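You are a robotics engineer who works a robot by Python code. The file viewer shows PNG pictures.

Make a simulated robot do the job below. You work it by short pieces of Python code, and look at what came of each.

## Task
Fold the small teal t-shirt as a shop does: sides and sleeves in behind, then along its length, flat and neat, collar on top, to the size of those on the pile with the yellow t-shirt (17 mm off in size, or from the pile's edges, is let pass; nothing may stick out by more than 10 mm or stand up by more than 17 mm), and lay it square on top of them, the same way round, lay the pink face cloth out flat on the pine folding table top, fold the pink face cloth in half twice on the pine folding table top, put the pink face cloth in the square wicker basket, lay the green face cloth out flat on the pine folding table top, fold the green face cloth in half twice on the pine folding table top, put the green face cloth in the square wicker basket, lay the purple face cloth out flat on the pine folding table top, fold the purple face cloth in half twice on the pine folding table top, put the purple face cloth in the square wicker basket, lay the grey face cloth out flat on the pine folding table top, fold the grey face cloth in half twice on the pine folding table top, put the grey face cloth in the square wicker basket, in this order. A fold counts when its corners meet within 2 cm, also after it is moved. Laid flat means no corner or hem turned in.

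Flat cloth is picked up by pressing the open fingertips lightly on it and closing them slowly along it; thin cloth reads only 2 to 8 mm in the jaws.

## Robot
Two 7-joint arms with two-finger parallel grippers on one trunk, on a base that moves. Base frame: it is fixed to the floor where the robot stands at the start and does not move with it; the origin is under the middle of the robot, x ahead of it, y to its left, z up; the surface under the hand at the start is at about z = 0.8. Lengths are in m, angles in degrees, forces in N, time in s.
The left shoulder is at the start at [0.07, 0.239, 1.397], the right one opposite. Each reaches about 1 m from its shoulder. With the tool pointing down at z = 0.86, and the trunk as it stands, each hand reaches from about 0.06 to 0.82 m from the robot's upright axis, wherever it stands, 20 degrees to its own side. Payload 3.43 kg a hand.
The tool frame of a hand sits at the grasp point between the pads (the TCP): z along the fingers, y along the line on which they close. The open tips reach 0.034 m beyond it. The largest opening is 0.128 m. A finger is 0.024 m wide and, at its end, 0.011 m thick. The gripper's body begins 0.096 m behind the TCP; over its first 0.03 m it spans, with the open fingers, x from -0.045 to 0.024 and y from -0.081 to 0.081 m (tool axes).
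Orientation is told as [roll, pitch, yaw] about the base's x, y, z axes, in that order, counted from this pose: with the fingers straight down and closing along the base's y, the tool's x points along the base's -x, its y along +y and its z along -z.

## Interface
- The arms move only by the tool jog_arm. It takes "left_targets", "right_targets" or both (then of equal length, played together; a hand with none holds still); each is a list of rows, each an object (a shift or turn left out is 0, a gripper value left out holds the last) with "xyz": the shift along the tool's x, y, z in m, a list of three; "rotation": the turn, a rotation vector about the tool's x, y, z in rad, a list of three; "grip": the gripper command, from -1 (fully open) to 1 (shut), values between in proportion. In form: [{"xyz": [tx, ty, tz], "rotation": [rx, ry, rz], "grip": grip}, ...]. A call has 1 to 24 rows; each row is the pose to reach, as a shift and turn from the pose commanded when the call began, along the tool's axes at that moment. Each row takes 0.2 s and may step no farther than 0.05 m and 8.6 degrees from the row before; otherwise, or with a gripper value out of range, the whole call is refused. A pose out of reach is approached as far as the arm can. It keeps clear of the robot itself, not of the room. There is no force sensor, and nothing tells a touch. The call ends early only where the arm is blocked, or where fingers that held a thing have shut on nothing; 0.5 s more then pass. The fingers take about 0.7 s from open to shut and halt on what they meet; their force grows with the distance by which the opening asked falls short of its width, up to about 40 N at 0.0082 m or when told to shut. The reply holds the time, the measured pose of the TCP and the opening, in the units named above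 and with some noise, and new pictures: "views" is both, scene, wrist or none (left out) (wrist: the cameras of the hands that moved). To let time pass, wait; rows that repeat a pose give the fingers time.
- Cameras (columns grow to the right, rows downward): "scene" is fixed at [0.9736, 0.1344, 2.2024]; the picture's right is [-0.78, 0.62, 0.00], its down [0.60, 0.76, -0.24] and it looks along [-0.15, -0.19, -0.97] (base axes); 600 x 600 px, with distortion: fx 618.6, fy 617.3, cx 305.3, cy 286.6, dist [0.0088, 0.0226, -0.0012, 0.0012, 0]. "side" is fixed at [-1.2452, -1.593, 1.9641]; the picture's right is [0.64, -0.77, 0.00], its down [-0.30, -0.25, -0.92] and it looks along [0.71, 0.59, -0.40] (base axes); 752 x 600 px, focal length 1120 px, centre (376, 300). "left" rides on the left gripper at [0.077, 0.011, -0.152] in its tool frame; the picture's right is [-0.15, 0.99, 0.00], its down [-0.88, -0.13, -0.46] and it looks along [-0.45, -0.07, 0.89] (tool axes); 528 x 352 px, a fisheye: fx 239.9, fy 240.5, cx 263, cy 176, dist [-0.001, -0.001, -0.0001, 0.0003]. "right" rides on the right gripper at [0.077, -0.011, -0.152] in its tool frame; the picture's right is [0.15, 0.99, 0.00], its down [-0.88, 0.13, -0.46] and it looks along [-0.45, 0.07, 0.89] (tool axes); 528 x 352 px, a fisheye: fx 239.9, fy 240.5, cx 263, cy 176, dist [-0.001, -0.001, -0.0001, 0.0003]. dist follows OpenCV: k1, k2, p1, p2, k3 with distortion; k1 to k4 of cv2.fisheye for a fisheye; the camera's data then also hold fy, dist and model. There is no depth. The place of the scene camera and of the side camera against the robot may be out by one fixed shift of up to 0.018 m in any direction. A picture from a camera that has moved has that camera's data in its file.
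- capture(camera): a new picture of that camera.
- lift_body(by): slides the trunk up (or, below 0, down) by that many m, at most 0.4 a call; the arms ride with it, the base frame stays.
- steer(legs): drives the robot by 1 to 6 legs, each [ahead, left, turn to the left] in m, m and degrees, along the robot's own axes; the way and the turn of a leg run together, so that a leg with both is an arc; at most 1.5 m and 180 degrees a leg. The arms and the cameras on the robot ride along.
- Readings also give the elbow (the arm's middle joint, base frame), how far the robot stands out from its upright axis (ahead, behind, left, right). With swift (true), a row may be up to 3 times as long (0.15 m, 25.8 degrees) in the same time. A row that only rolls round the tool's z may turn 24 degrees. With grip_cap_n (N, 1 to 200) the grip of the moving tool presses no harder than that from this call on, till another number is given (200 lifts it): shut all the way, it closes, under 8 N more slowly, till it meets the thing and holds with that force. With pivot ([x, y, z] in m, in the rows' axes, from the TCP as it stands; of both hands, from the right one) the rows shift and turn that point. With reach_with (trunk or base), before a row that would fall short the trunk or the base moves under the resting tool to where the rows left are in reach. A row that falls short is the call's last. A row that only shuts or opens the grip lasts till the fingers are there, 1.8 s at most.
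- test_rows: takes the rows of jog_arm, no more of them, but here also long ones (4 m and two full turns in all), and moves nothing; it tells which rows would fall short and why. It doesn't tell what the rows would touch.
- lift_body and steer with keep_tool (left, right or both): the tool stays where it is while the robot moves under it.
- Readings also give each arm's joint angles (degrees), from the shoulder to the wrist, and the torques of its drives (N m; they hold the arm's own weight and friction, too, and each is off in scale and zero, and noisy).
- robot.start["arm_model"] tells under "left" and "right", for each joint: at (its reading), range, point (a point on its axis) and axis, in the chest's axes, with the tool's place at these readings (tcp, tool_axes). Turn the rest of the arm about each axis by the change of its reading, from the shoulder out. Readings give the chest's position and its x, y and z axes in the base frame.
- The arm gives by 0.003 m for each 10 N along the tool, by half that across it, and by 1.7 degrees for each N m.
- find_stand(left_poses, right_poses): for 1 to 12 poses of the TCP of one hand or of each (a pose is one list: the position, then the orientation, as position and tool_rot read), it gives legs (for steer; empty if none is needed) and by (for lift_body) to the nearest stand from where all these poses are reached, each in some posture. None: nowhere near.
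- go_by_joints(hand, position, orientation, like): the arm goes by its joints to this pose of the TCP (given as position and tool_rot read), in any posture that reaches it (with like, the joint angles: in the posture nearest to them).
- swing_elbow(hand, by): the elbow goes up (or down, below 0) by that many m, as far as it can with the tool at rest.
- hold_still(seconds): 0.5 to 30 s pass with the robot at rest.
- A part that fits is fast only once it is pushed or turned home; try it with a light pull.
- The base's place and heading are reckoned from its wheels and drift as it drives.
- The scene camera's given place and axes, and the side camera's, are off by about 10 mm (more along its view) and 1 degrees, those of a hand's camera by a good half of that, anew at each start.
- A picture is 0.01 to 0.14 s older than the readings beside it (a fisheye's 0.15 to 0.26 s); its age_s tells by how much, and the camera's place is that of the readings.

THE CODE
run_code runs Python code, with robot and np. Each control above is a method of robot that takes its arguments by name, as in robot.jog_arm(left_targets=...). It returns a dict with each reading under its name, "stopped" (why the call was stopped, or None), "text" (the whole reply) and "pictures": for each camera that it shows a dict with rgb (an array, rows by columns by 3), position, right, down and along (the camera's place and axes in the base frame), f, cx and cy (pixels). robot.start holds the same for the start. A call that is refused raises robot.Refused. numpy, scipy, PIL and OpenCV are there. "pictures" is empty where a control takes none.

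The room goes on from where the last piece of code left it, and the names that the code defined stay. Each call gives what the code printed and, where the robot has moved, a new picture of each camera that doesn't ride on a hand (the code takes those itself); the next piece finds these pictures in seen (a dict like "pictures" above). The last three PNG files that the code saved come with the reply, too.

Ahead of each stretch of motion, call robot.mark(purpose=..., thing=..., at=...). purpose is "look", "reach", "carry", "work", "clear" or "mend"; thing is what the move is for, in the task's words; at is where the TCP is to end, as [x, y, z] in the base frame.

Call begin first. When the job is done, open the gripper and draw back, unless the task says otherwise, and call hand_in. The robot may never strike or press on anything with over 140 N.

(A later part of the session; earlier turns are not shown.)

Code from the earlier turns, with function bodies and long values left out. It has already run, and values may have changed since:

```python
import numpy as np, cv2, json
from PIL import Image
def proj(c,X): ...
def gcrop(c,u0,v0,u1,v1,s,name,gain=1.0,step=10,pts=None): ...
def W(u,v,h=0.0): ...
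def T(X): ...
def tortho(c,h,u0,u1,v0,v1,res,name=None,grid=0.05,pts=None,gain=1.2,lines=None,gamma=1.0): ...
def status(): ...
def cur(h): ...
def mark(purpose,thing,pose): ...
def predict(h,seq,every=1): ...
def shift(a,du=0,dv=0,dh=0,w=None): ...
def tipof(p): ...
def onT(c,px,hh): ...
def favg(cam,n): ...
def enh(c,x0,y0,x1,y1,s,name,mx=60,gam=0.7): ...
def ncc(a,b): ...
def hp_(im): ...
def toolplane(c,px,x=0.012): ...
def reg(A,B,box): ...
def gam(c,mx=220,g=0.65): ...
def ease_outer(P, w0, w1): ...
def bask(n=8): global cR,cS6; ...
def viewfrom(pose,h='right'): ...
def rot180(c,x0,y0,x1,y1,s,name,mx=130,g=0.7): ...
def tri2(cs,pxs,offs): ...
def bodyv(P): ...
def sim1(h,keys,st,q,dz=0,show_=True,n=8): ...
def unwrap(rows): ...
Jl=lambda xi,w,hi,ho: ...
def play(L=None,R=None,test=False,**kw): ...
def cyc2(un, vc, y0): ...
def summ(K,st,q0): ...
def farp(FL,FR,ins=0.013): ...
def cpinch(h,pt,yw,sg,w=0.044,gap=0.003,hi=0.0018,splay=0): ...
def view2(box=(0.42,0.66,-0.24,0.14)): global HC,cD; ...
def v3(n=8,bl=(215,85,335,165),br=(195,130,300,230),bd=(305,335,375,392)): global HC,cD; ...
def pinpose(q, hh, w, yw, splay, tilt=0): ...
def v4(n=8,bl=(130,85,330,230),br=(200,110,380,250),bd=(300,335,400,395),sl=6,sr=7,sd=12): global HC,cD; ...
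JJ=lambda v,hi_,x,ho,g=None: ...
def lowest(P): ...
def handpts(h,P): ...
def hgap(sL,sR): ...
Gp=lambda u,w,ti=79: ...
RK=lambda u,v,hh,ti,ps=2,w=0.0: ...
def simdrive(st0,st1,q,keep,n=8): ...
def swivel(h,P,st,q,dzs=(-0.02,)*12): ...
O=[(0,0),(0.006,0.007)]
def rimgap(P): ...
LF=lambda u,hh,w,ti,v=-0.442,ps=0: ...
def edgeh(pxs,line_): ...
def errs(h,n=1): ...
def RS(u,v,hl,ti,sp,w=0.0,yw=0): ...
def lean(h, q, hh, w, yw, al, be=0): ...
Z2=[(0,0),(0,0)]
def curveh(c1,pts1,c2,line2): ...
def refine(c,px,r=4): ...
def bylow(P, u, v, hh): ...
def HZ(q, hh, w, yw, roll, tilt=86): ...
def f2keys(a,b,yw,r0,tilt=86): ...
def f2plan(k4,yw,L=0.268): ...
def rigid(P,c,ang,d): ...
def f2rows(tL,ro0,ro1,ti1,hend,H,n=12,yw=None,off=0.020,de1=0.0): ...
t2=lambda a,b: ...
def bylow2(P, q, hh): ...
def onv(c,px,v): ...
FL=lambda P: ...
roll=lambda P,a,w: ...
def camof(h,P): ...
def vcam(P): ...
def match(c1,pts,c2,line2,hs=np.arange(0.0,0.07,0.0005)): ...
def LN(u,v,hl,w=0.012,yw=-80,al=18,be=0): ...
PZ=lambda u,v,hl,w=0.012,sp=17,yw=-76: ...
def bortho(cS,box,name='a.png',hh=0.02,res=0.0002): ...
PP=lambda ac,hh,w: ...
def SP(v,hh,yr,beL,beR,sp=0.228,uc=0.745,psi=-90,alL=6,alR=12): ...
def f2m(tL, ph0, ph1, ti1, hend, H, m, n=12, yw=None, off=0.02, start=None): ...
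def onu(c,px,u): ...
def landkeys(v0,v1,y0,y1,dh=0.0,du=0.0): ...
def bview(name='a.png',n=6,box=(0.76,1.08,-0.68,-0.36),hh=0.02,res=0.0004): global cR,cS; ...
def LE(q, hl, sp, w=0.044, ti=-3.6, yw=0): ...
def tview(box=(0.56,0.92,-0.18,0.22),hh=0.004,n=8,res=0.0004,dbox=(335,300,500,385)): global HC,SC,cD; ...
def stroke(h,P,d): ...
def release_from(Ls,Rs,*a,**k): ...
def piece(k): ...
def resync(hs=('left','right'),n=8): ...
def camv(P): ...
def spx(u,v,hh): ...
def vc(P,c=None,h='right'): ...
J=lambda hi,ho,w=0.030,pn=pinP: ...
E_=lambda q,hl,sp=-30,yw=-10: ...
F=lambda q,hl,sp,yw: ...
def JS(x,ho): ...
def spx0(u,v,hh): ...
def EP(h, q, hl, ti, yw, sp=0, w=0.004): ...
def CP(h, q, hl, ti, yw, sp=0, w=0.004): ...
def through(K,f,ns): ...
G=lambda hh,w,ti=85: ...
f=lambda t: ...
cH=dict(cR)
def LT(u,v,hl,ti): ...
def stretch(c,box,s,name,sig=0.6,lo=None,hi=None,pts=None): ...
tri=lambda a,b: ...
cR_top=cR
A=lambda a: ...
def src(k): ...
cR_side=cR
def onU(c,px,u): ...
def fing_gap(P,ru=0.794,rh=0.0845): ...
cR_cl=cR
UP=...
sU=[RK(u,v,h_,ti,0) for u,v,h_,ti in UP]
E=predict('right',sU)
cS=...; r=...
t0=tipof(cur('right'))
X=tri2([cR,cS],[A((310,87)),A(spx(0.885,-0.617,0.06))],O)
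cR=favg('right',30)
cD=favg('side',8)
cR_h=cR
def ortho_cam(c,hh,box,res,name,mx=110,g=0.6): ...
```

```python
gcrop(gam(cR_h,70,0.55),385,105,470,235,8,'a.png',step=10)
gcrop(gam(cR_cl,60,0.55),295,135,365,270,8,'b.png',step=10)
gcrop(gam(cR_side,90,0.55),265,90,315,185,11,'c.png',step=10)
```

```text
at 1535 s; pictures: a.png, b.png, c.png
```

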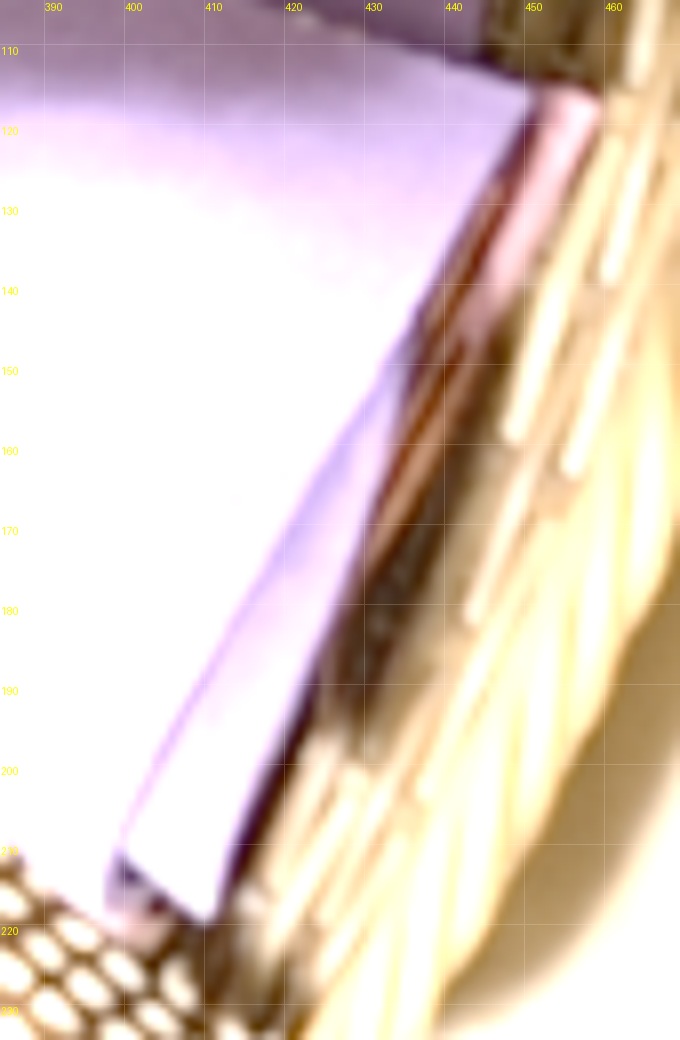

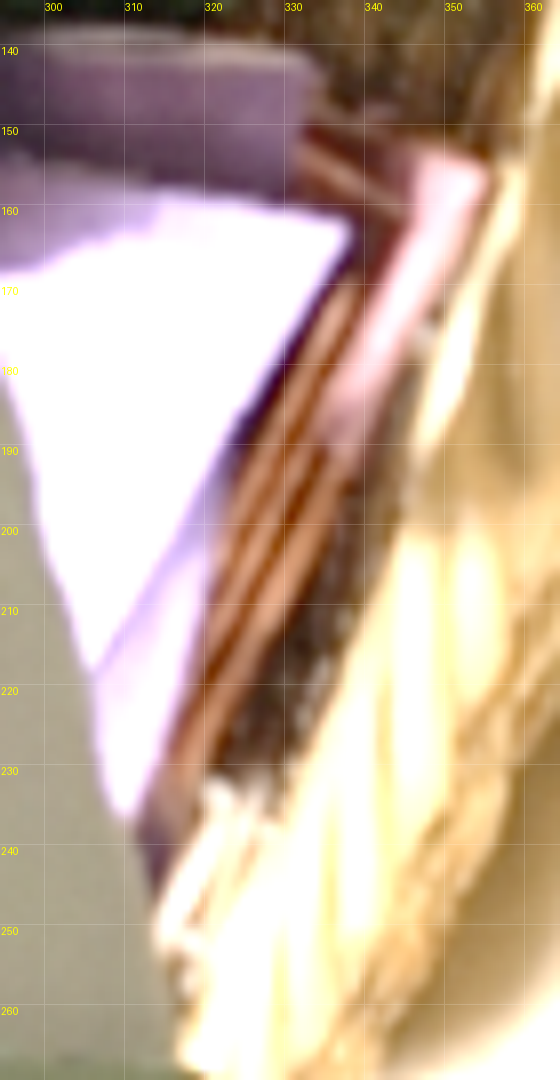

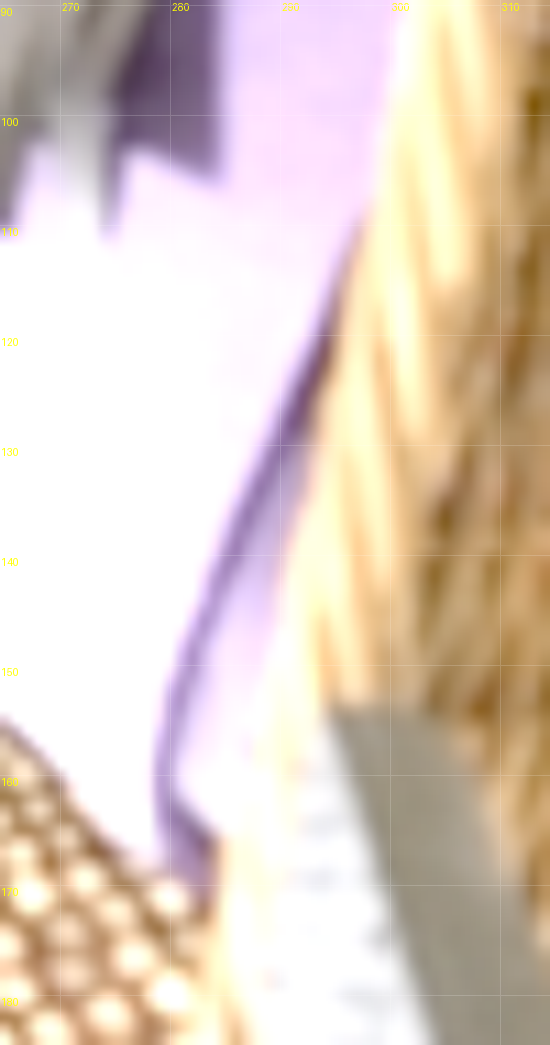

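```python
DN=[(0.916,-0.460,0.195,64),(0.929,-0.462,0.183,64),(0.936,-0.462,0.170,64),(0.929,-0.462,0.162,64),(0.915,-0.462,0.153,63),(0.899,-0.461,0.140,61),(0.887,-0.460,0.126,57)]
sD=[RK(u,v,h_,ti,0) for u,v,h_,ti in DN]
E=predict('right',sD);print([fing_gap(p) for p in sD]);r=play(R=sD,test=True)
if 'every row' in r['text'] and E[:,2].min()>0.2:
    mark('mend','grey face cloth',RK(0.870,-0.457,0.085,46,0));r=play(R=sD,grip_cap_n=25);status()
    cR=favg('right',20);cS=favg('scene',24)
    gcrop(gam(cR,130,0.65),210,40,410,240,5,'b.png',step=10);bortho(cS,(0.78,1.02,-0.66,-0.36),'a.png',0.07,0.0003)
```

```text
right elbow v range -0.46 -0.45 h min 0.21 end [ 0.33 -0.46  0.21] q [2, 24, 5, 103, 23, -49, -88] res 0.0001
[0.0924, 0.0775, 0.0635, 0.0571, 0.0567, 0.0606, 0.057]
test 7 rows: every row is in reach
left tcp [0.7434 0.1901 0.1319] err [ 0.6 -0.9 -0.3] ori [-70.4   9.1 -13.6] w 0.0458 elbow [0.58 0.46 0.44] q [63, 42, -94, 114, 46, -85, 8]
right tcp [ 0.8582 -0.46    0.144 ] err [-0.3 -0.  -0.5] ori [ 89.8  -0.  -57.3] w 0.0101 elbow [ 0.32 -0.46  0.21] q [1, 24, 5, 104, 23, -49, -88]
t 1536.9 stopped None chest z 1.3964
at 1537 s; pictures: scene, side, b.png, a.png
```

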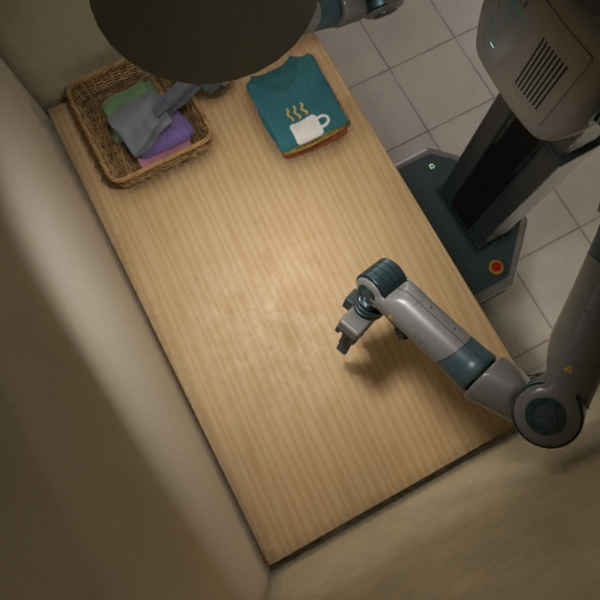

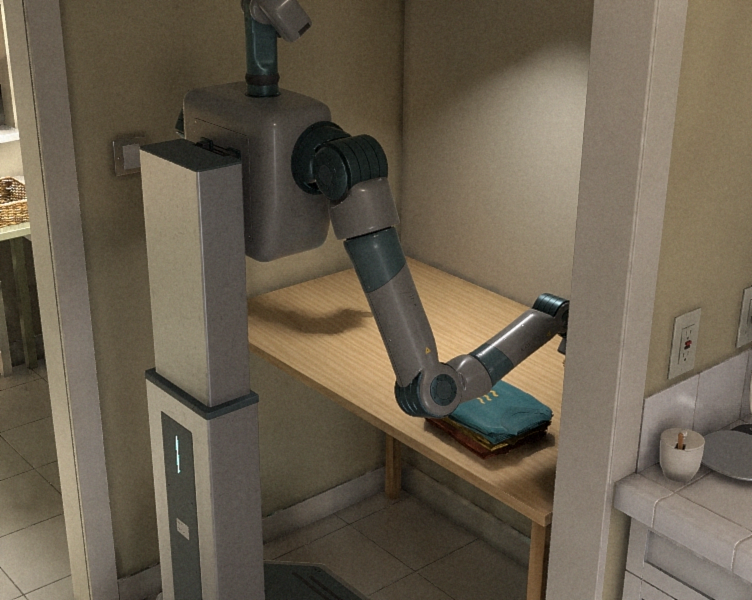

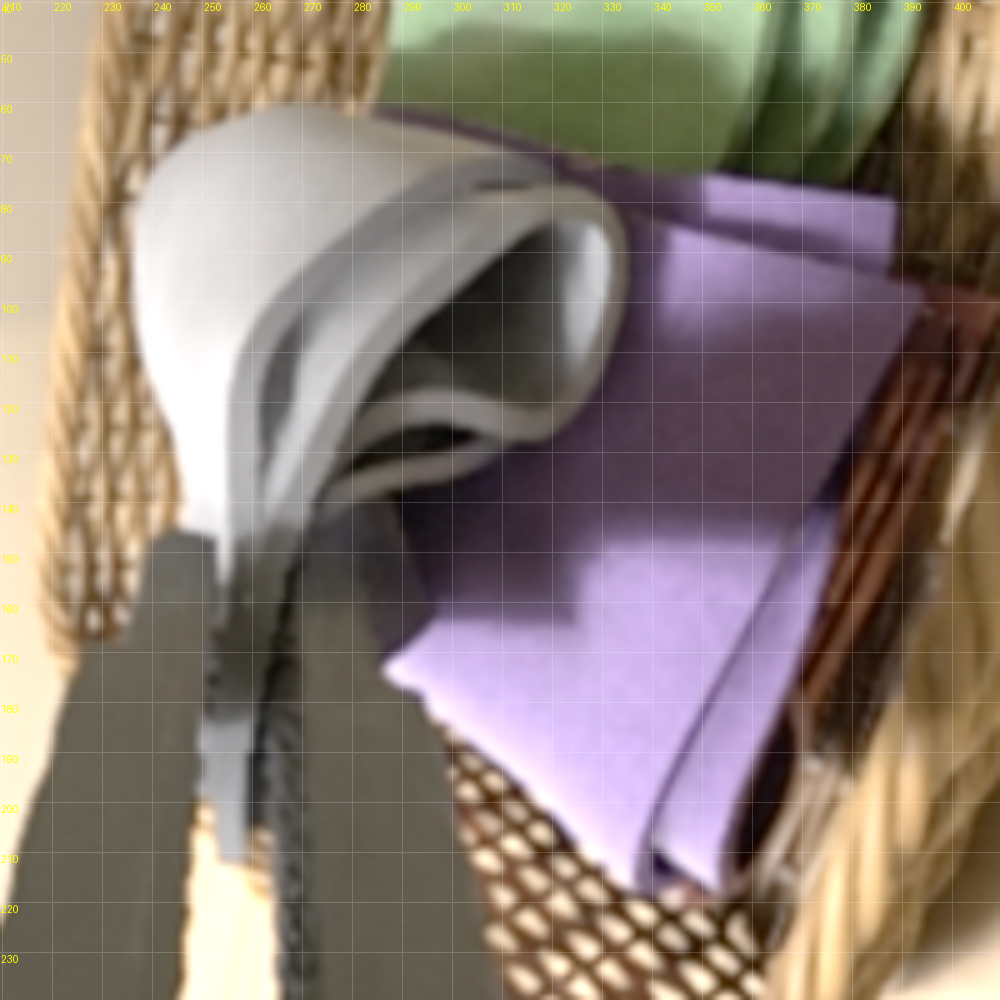

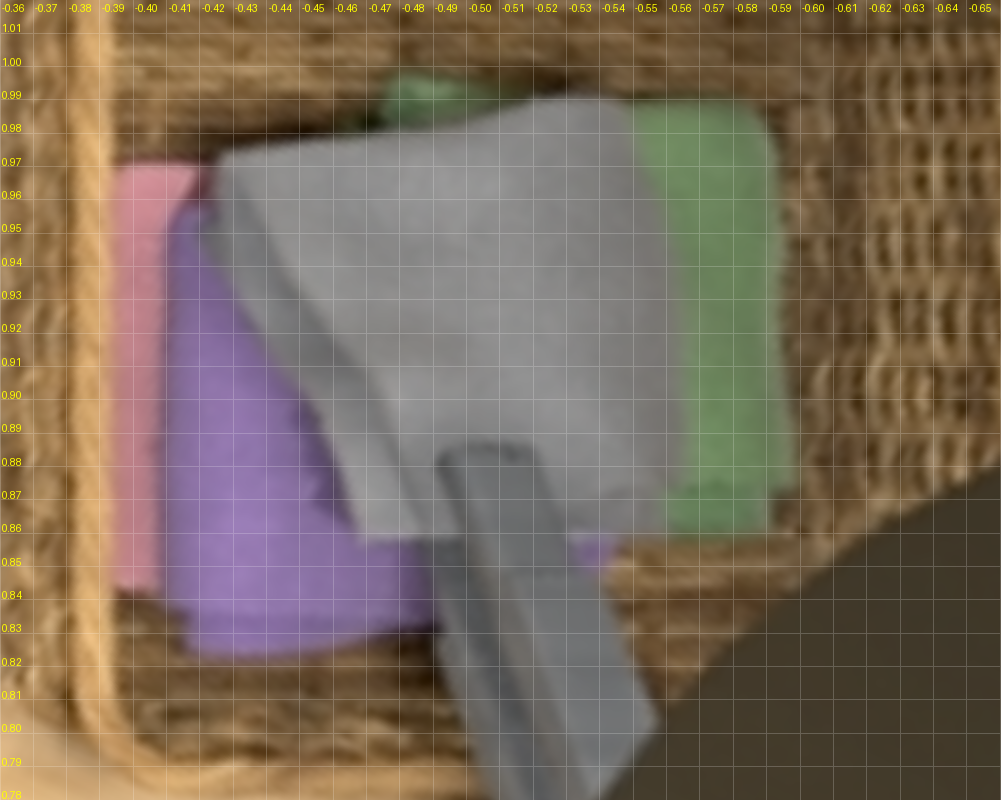

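```python
cR_mid=cR
DN2=[(0.884,-0.4595,0.118,55),(0.880,-0.4585,0.106,52),(0.878,-0.4575,0.096,49),(0.877,-0.457,0.089,47),(0.877,-0.457,0.086,46)]
sD=[RK(u,v,h_,ti,0) for u,v,h_,ti in DN2]
E=predict('right',sD);print([fing_gap(p) for p in sD],lowest(shift(sD[-1],w=0.0101)))
r=play(R=sD,grip_cap_n=25);status()
cR=favg('right',20);cS=favg('scene',24)
gcrop(gam(cR,130,0.65),190,40,390,240,5,'b.png',step=10);bortho(cS,(0.78,1.02,-0.66,-0.36),'a.png',0.07,0.0003)
```

```text
right elbow v range -0.46 -0.46 h min 0.21 end [ 0.35 -0.46  0.21] q [5, 25, 2, 100, 23, -59, -87] res 0.0002
[0.0506, 0.0415, 0.0354, 0.0315, 0.0303] [ 0.86585073 -0.445       0.0744546 ]
left tcp [0.7433 0.1901 0.132 ] err [ 0.5 -0.9 -0.2] ori [-70.4   9.1 -13.6] w 0.0458 elbow [0.58 0.46 0.44] q [63, 42, -94, 114, 46, -85, 8]
right tcp [ 0.8523 -0.4572  0.1093] err [-0.3 -0.2 -0.3] ori [ 90.    0.  -46.2] w 0.0099 elbow [ 0.35 -0.46  0.21] q [5, 24, 3, 101, 23, -59, -87]
t 1538.5 stopped None chest z 1.3958
at 1539 s; pictures: scene, side, b.png, a.png
```

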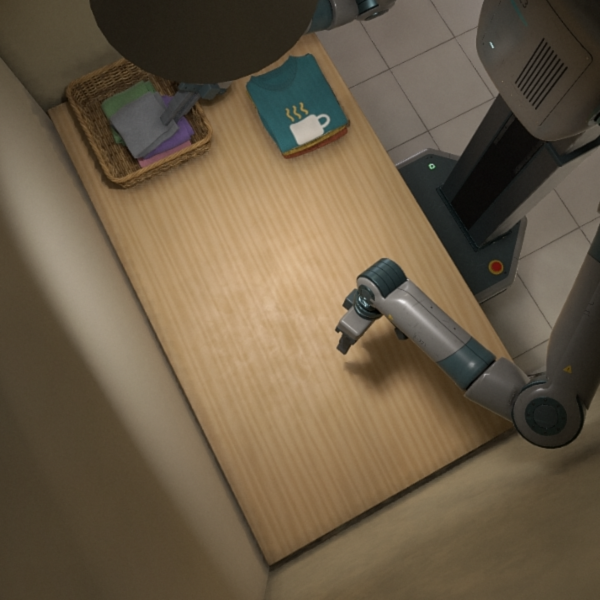

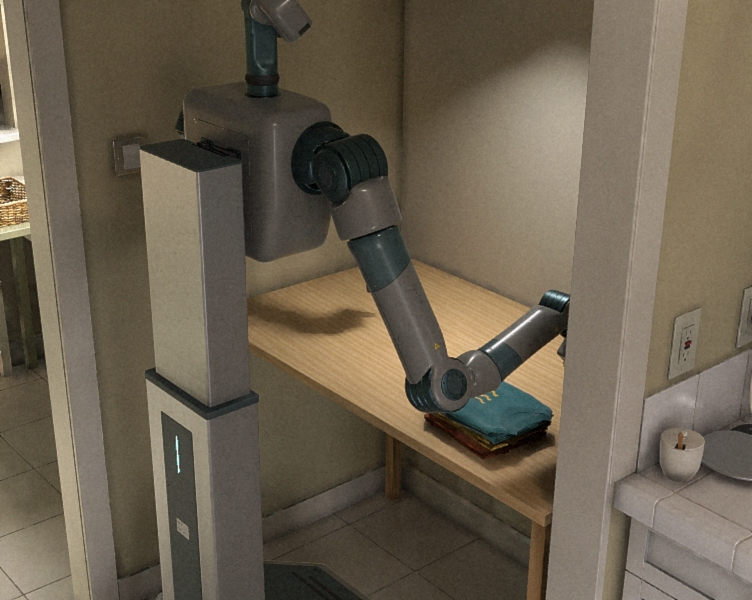

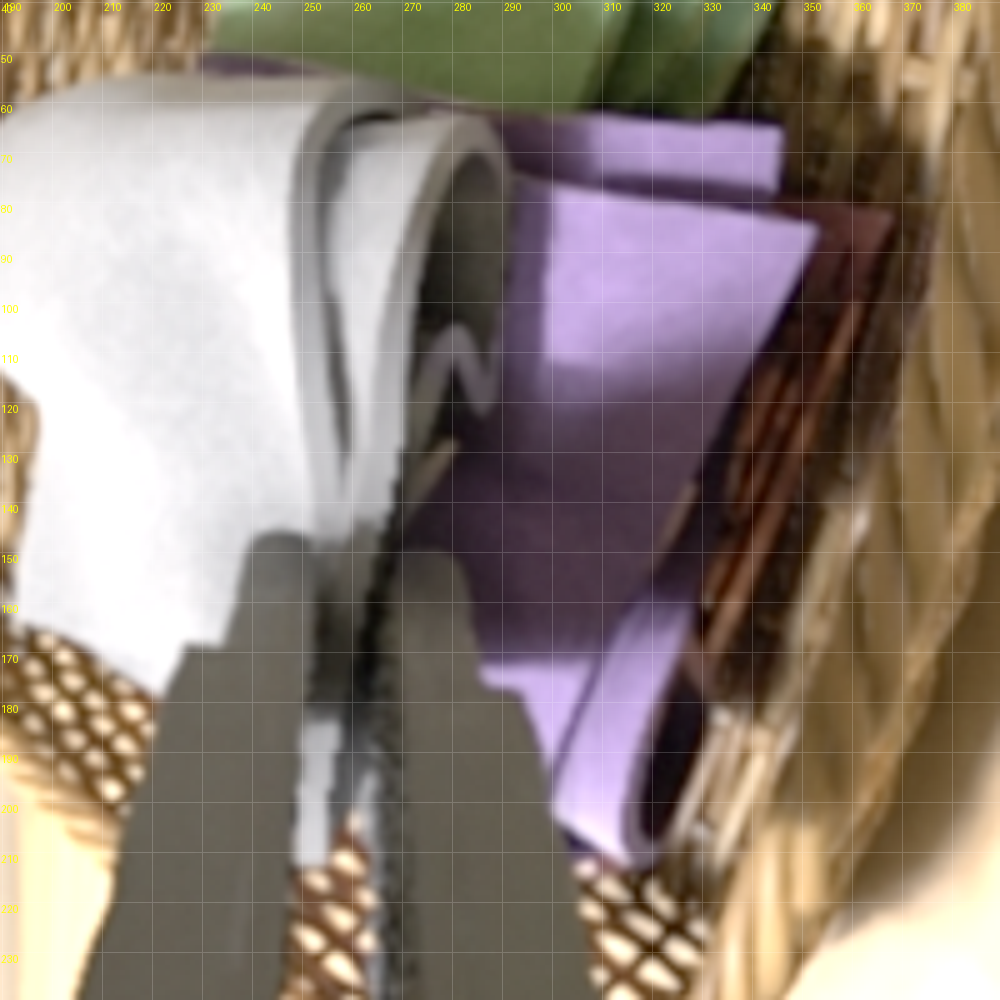

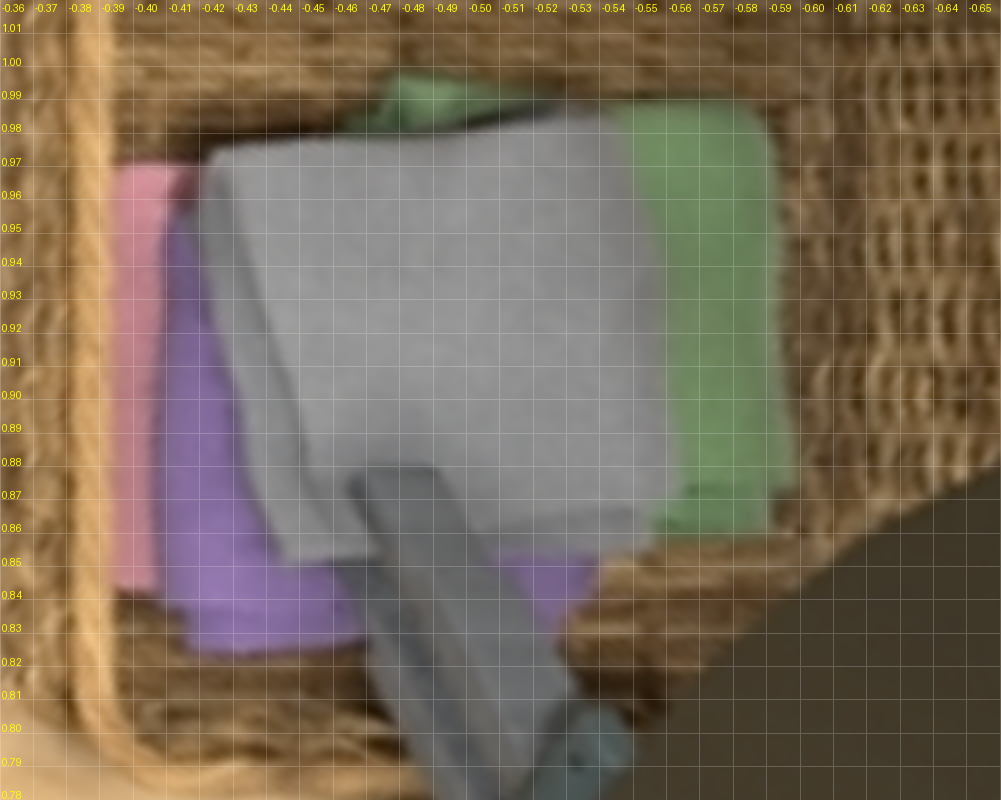

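```python
cR_low=cR
sP=[RK(0.877,v,h_,ti,0) for v,h_,ti in [(-0.453,0.0865,47),(-0.446,0.087,48),(-0.440,0.0865,49),(-0.438,0.086,50)]]
E=predict('right',sP);print([fing_gap(p,ru=0.792) for p in sP],[rimgap(p) for p in sP[-1:]],lowest(shift(sP[-1],w=0.0101)))
r=play(R=sP,grip_cap_n=25);status()
cR=favg('right',20);cS=favg('scene',24)
gcrop(gam(cR,100,0.6),220,30,380,230,5,'b.png',step=10);bortho(cS,(0.78,1.02,-0.66,-0.36),'a.png',0.07,0.0003)
```

```text
right elbow v range -0.46 -0.44 h min 0.2 end [ 0.34 -0.44  0.2 ] q [3, 22, 2, 101, 20, -55, -87] res 0.0001
[0.031, 0.0304, 0.0289, 0.0274] [(0.046, 0.038)] [ 0.86668326 -0.426       0.07370499]
left tcp [0.7432 0.1901 0.132 ] err [ 0.4 -0.9 -0.2] ori [-70.4   9.1 -13.6] w 0.0458 elbow [0.58 0.46 0.44] q [63, 42, -94, 114, 46, -85, 8]
right tcp [ 0.8511 -0.4381  0.1083] err [ 0.2 -0.1  0.4] ori [ 89.9   0.  -49.8] w 0.0099 elbow [ 0.33 -0.45  0.2 ] q [3, 22, 2, 102, 20, -55, -86]
t 1539.7 stopped None chest z 1.3958
at 1540 s; pictures: scene, side, b.png, a.png
```

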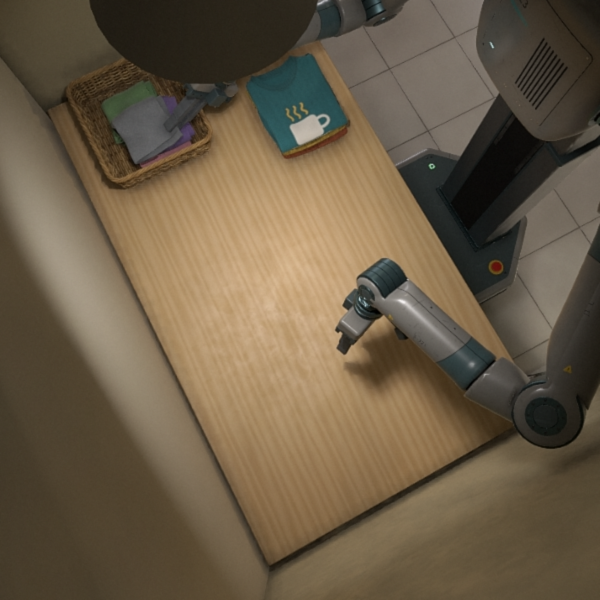

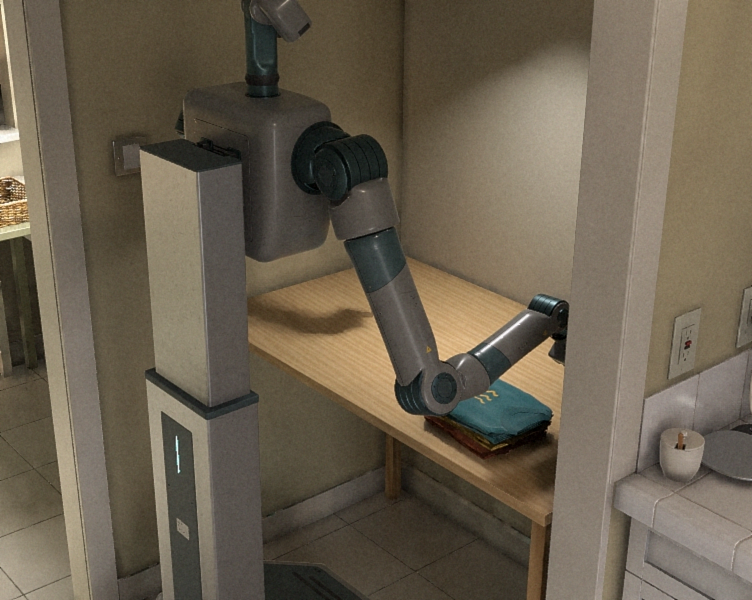

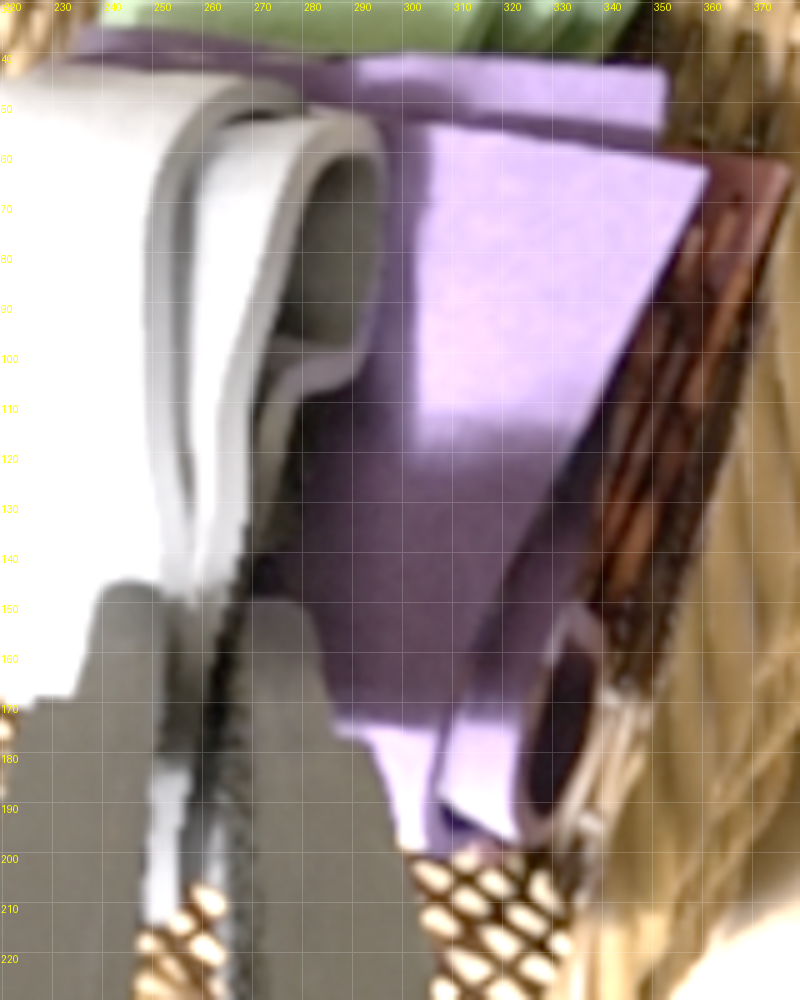

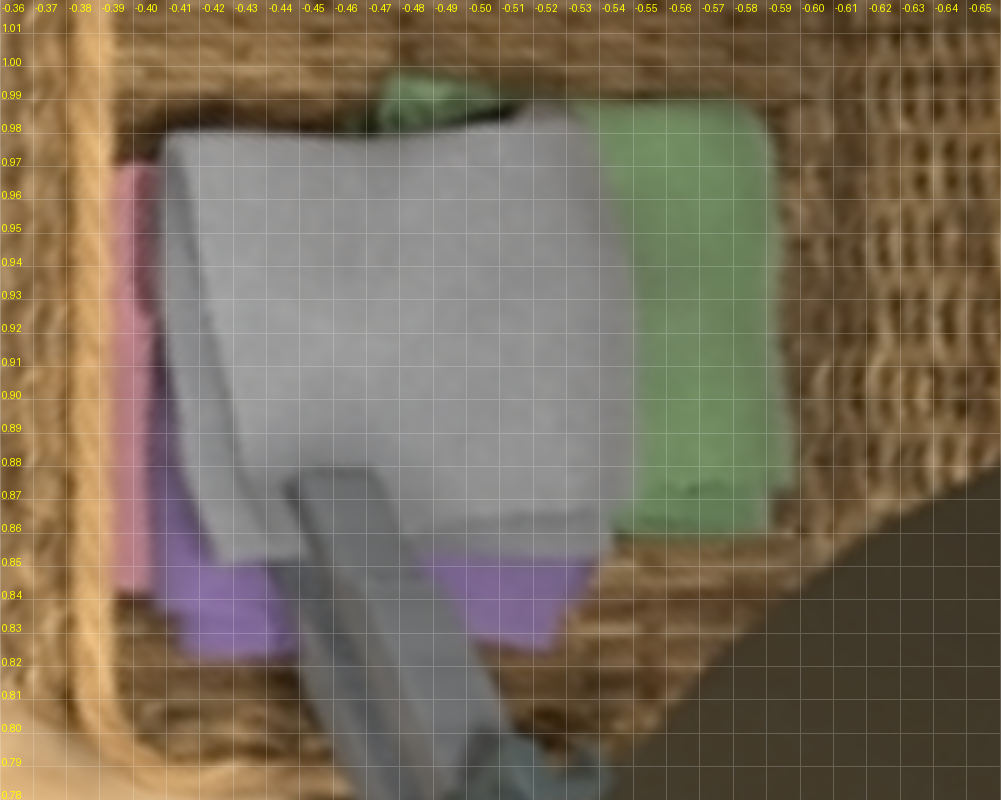

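```python
cR_left=cR
gcrop(gam(cR_left,70,0.6),330,30,380,80,14,'a.png',step=5)
gcrop(gam(cR_low,70,0.6),322,50,372,100,14,'b.png',step=5)
gcrop(gam(cR_mid,70,0.6),365,65,415,115,14,'c.png',step=5)
def pk(c,k4,k3,h4=0.050,h3=0.045):
    a=onT(c,A(k4),h4);b=onT(c,A(k3),h3);return a.round(4),b.round(4),(b-a).round(4),np.linalg.norm(a-b).round(4)
print('cl ',pk(cR_cl,(339,162),(333,141.5)))
print('h  ',pk(cR_h,(451.5,116.5),(444.5,100.5)))
print('mid',pk(cR_mid,(395.5,99),(388.5,79.5)))
print('low',pk(cR_low,(353.5,85),(345.5,65)))
print('lft',pk(cR_left,(361.5,63.5),(352.5,43.5)))
print('tri',tri2([cR_mid,cR_cl],[A((395.5,99)),A((339,162))],Z2),tri2([cR_mid,cR_cl],[A((388.5,79.5)),A((333,141.5))],Z2))
```

```text
cl  (array([ 0.83  , -0.5386,  0.05  ]), array([ 0.843 , -0.5501,  0.045 ]), array([ 0.0129, -0.0116, -0.005 ]), np.float64(0.0181))
h   (array([ 0.831 , -0.5348,  0.05  ]), array([ 0.8446, -0.5469,  0.045 ]), array([ 0.0137, -0.012 , -0.005 ]), np.float64(0.0189))
mid (array([ 0.8276, -0.5338,  0.05  ]), array([ 0.8404, -0.5472,  0.045 ]), array([ 0.0128, -0.0134, -0.005 ]), np.float64(0.0192))
low (array([ 0.8301, -0.5322,  0.05  ]), array([ 0.8423, -0.5454,  0.045 ]), array([ 0.0123, -0.0132, -0.005 ]), np.float64(0.0187))
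lft (array([ 0.8287, -0.5293,  0.05  ]), array([ 0.8418, -0.5434,  0.045 ]), array([ 0.0131, -0.014 , -0.005 ]), np.float64(0.0198))
tri (array([ 0.8353, -0.5336,  0.0367]), [0.0013, 0.0013]) (array([ 0.8461, -0.5478,  0.037 ]), [0.0013, 0.0013])
at 1540 s; pictures: a.png, b.png, c.png
```

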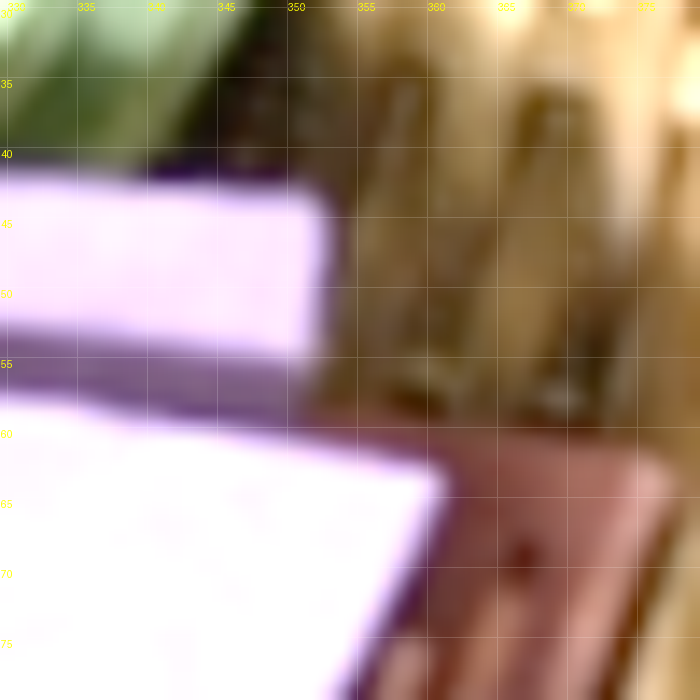

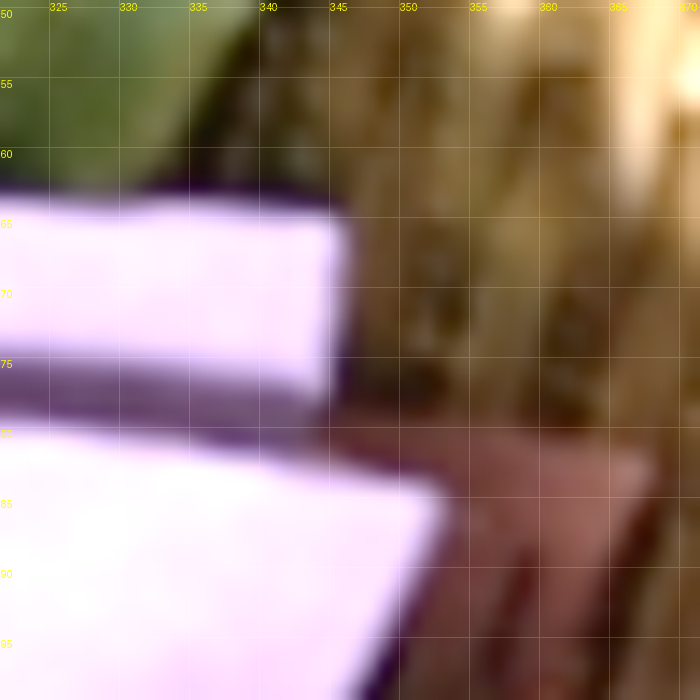

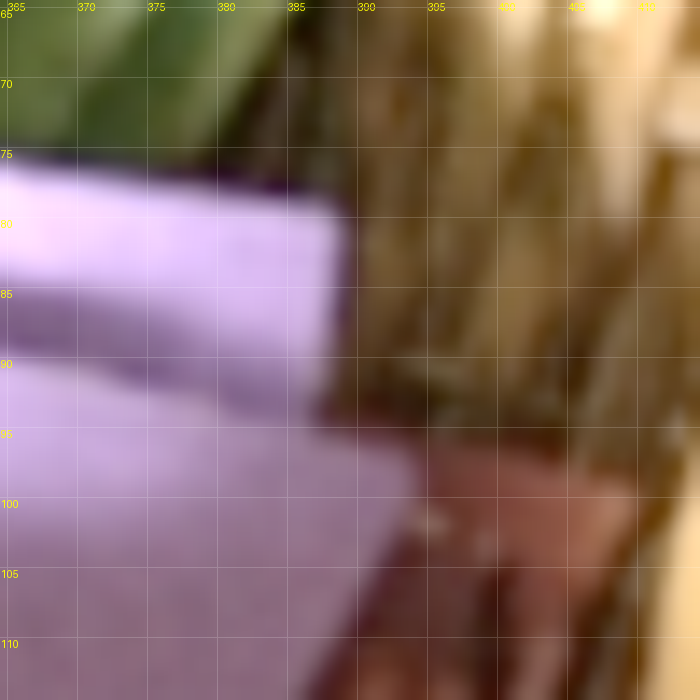

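```python
gcrop(gam(cR_top,150,1.2),255,150,310,235,11,'a.png',step=5)
gcrop(gam(cR_side,150,1.2),265,100,310,180,11,'b.png',step=5)
gcrop(gam(cR_left,110,0.8),285,130,350,215,11,'c.png',step=5)
```

```text
at 1540 s; pictures: a.png, b.png, c.png
```

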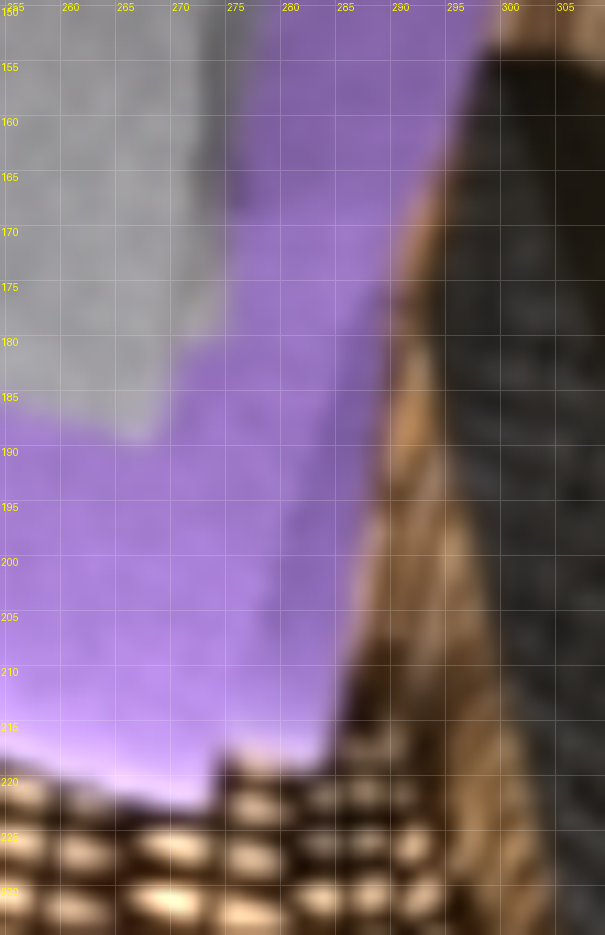

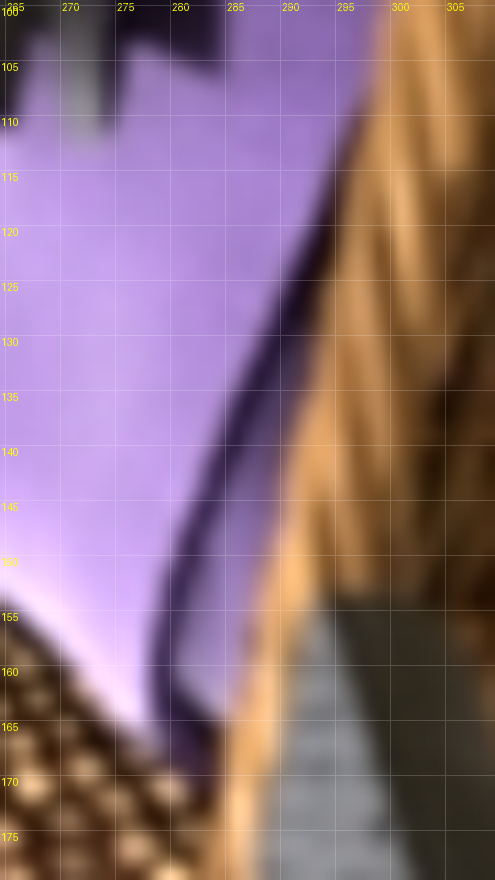

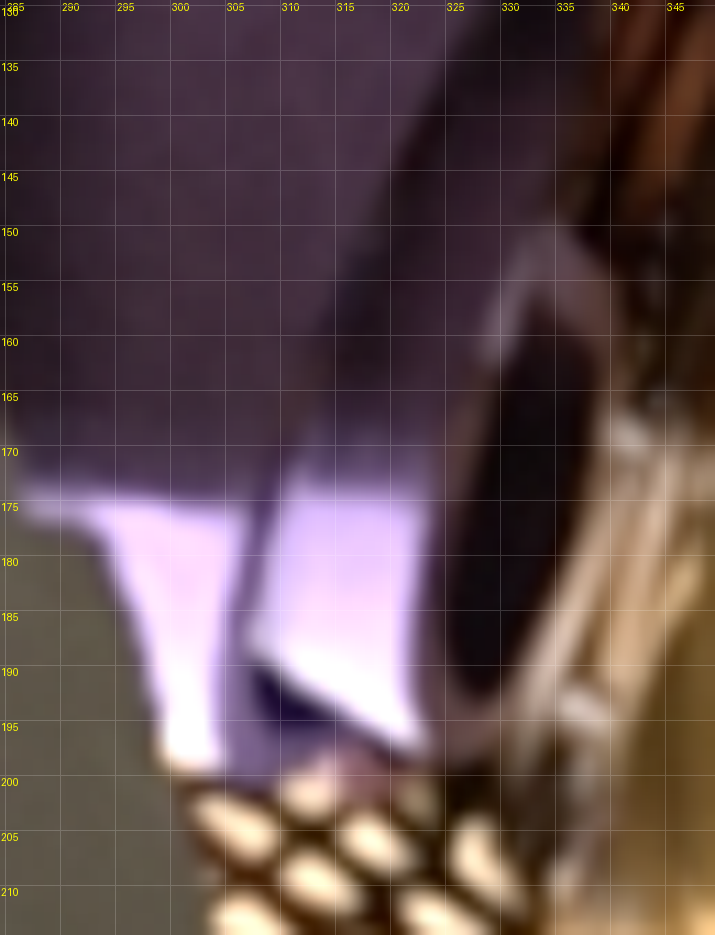

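```python
ct=np.array([(303,138.5),(299.5,150),(296,160),(292,168),(287.5,176),(284,186),(280.5,196),(278,206),(275.5,214),(273.5,222)],float)
cs_=np.array([(297,108),(292,120),(287.5,131),(283.5,140),(280,149),(278,157),(277.5,163)],float)
def dens(c,n=200):
    s=np.concatenate([[0],np.cumsum(np.linalg.norm(np.diff(c,axis=0),axis=1))]);t=np.linspace(0,s[-1],n);return np.stack([np.interp(t,s,c[:,i]) for i in(0,1)],1)
D=dens(ct)
for p_ in cs_:
    rs=[tri2([cR_side,cR_top],[A(p_),A(q)],Z2) for q in D];i=int(np.argmin([r_[1][0] for r_ in rs]));print(p_,rs[i])
print(lowest(shift(cur('right'),w=0.0099)))
```

```text
[297. 108.] (array([ 0.833 , -0.5043,  0.0624]), [0.0, 0.0])
[292. 120.] (array([ 0.8369, -0.4885,  0.063 ]), [0.0001, 0.0001])
[287.5 131. ] (array([ 0.8387, -0.474 ,  0.0651]), [0.0, 0.0])
[283.5 140. ] (array([ 0.8398, -0.462 ,  0.0674]), [0.0001, 0.0001])
[280. 149.] (array([ 0.8404, -0.45  ,  0.0696]), [0.0001, 0.0001])
[278. 157.] (array([ 0.841 , -0.439 ,  0.0698]), [0.0001, 0.0001])
[277.5 163. ] (array([ 0.841 , -0.4306,  0.0687]), [0.0001, 0.0001])
[ 0.86674754 -0.426       0.07378159]
at 1540 s; pictures: none, as the robot has not moved
```

```python
sP=[RK(u,v,h_,50,0) for u,v,h_ in [(0.877,-0.438,0.080),(0.877,-0.438,0.0762),(0.878,-0.441,0.0757),(0.880,-0.447,0.0753),(0.882,-0.452,0.075)]]
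E=predict('right',sP);print([fing_gap(p,ru=0.792) for p in sP],lowest(shift(sP[-1],w=0.0099)))
mark('mend','purple face cloth',sP[-1]);r=play(R=sP,grip_cap_n=25);status()
cR=favg('right',20);cS=favg('scene',24)
gcrop(gam(cR,100,0.6),220,30,380,230,5,'b.png',step=10);bortho(cS,(0.78,1.02,-0.66,-0.36),'a.png',0.07,0.0003)
q=proj(cR,W(0.836,-0.54,0.055)[None])[0].astype(int);gcrop(gam(cR,70,0.6),q[0]-25,q[1]-25,q[0]+25,q[1]+25,14,'c.png',step=5)
```

```text
right elbow v range -0.45 -0.44 h min 0.2 end [ 0.34 -0.45  0.21] q [4, 23, 2, 98, 22, -52, -88] res 0.0001
[0.0228, 0.0199, 0.0202, 0.0212, 0.0223] [ 0.87174754 -0.44        0.06278159]
left tcp [0.7433 0.1901 0.1319] err [ 0.5 -0.9 -0.3] ori [-70.4   9.1 -13.6] w 0.0458 elbow [0.58 0.46 0.44] q [63, 42, -94, 114, 46, -85, 8]
right tcp [ 0.8554 -0.4514  0.097 ] err [-0.5  0.6  0.1] ori [ 90.    0.1 -49.8] w 0.0099 elbow [ 0.34 -0.45  0.21] q [3, 23, 3, 99, 22, -53, -88]
t 1541.0 stopped None chest z 1.3958
at 1541 s; pictures: scene, side, b.png, a.png, c.png
```

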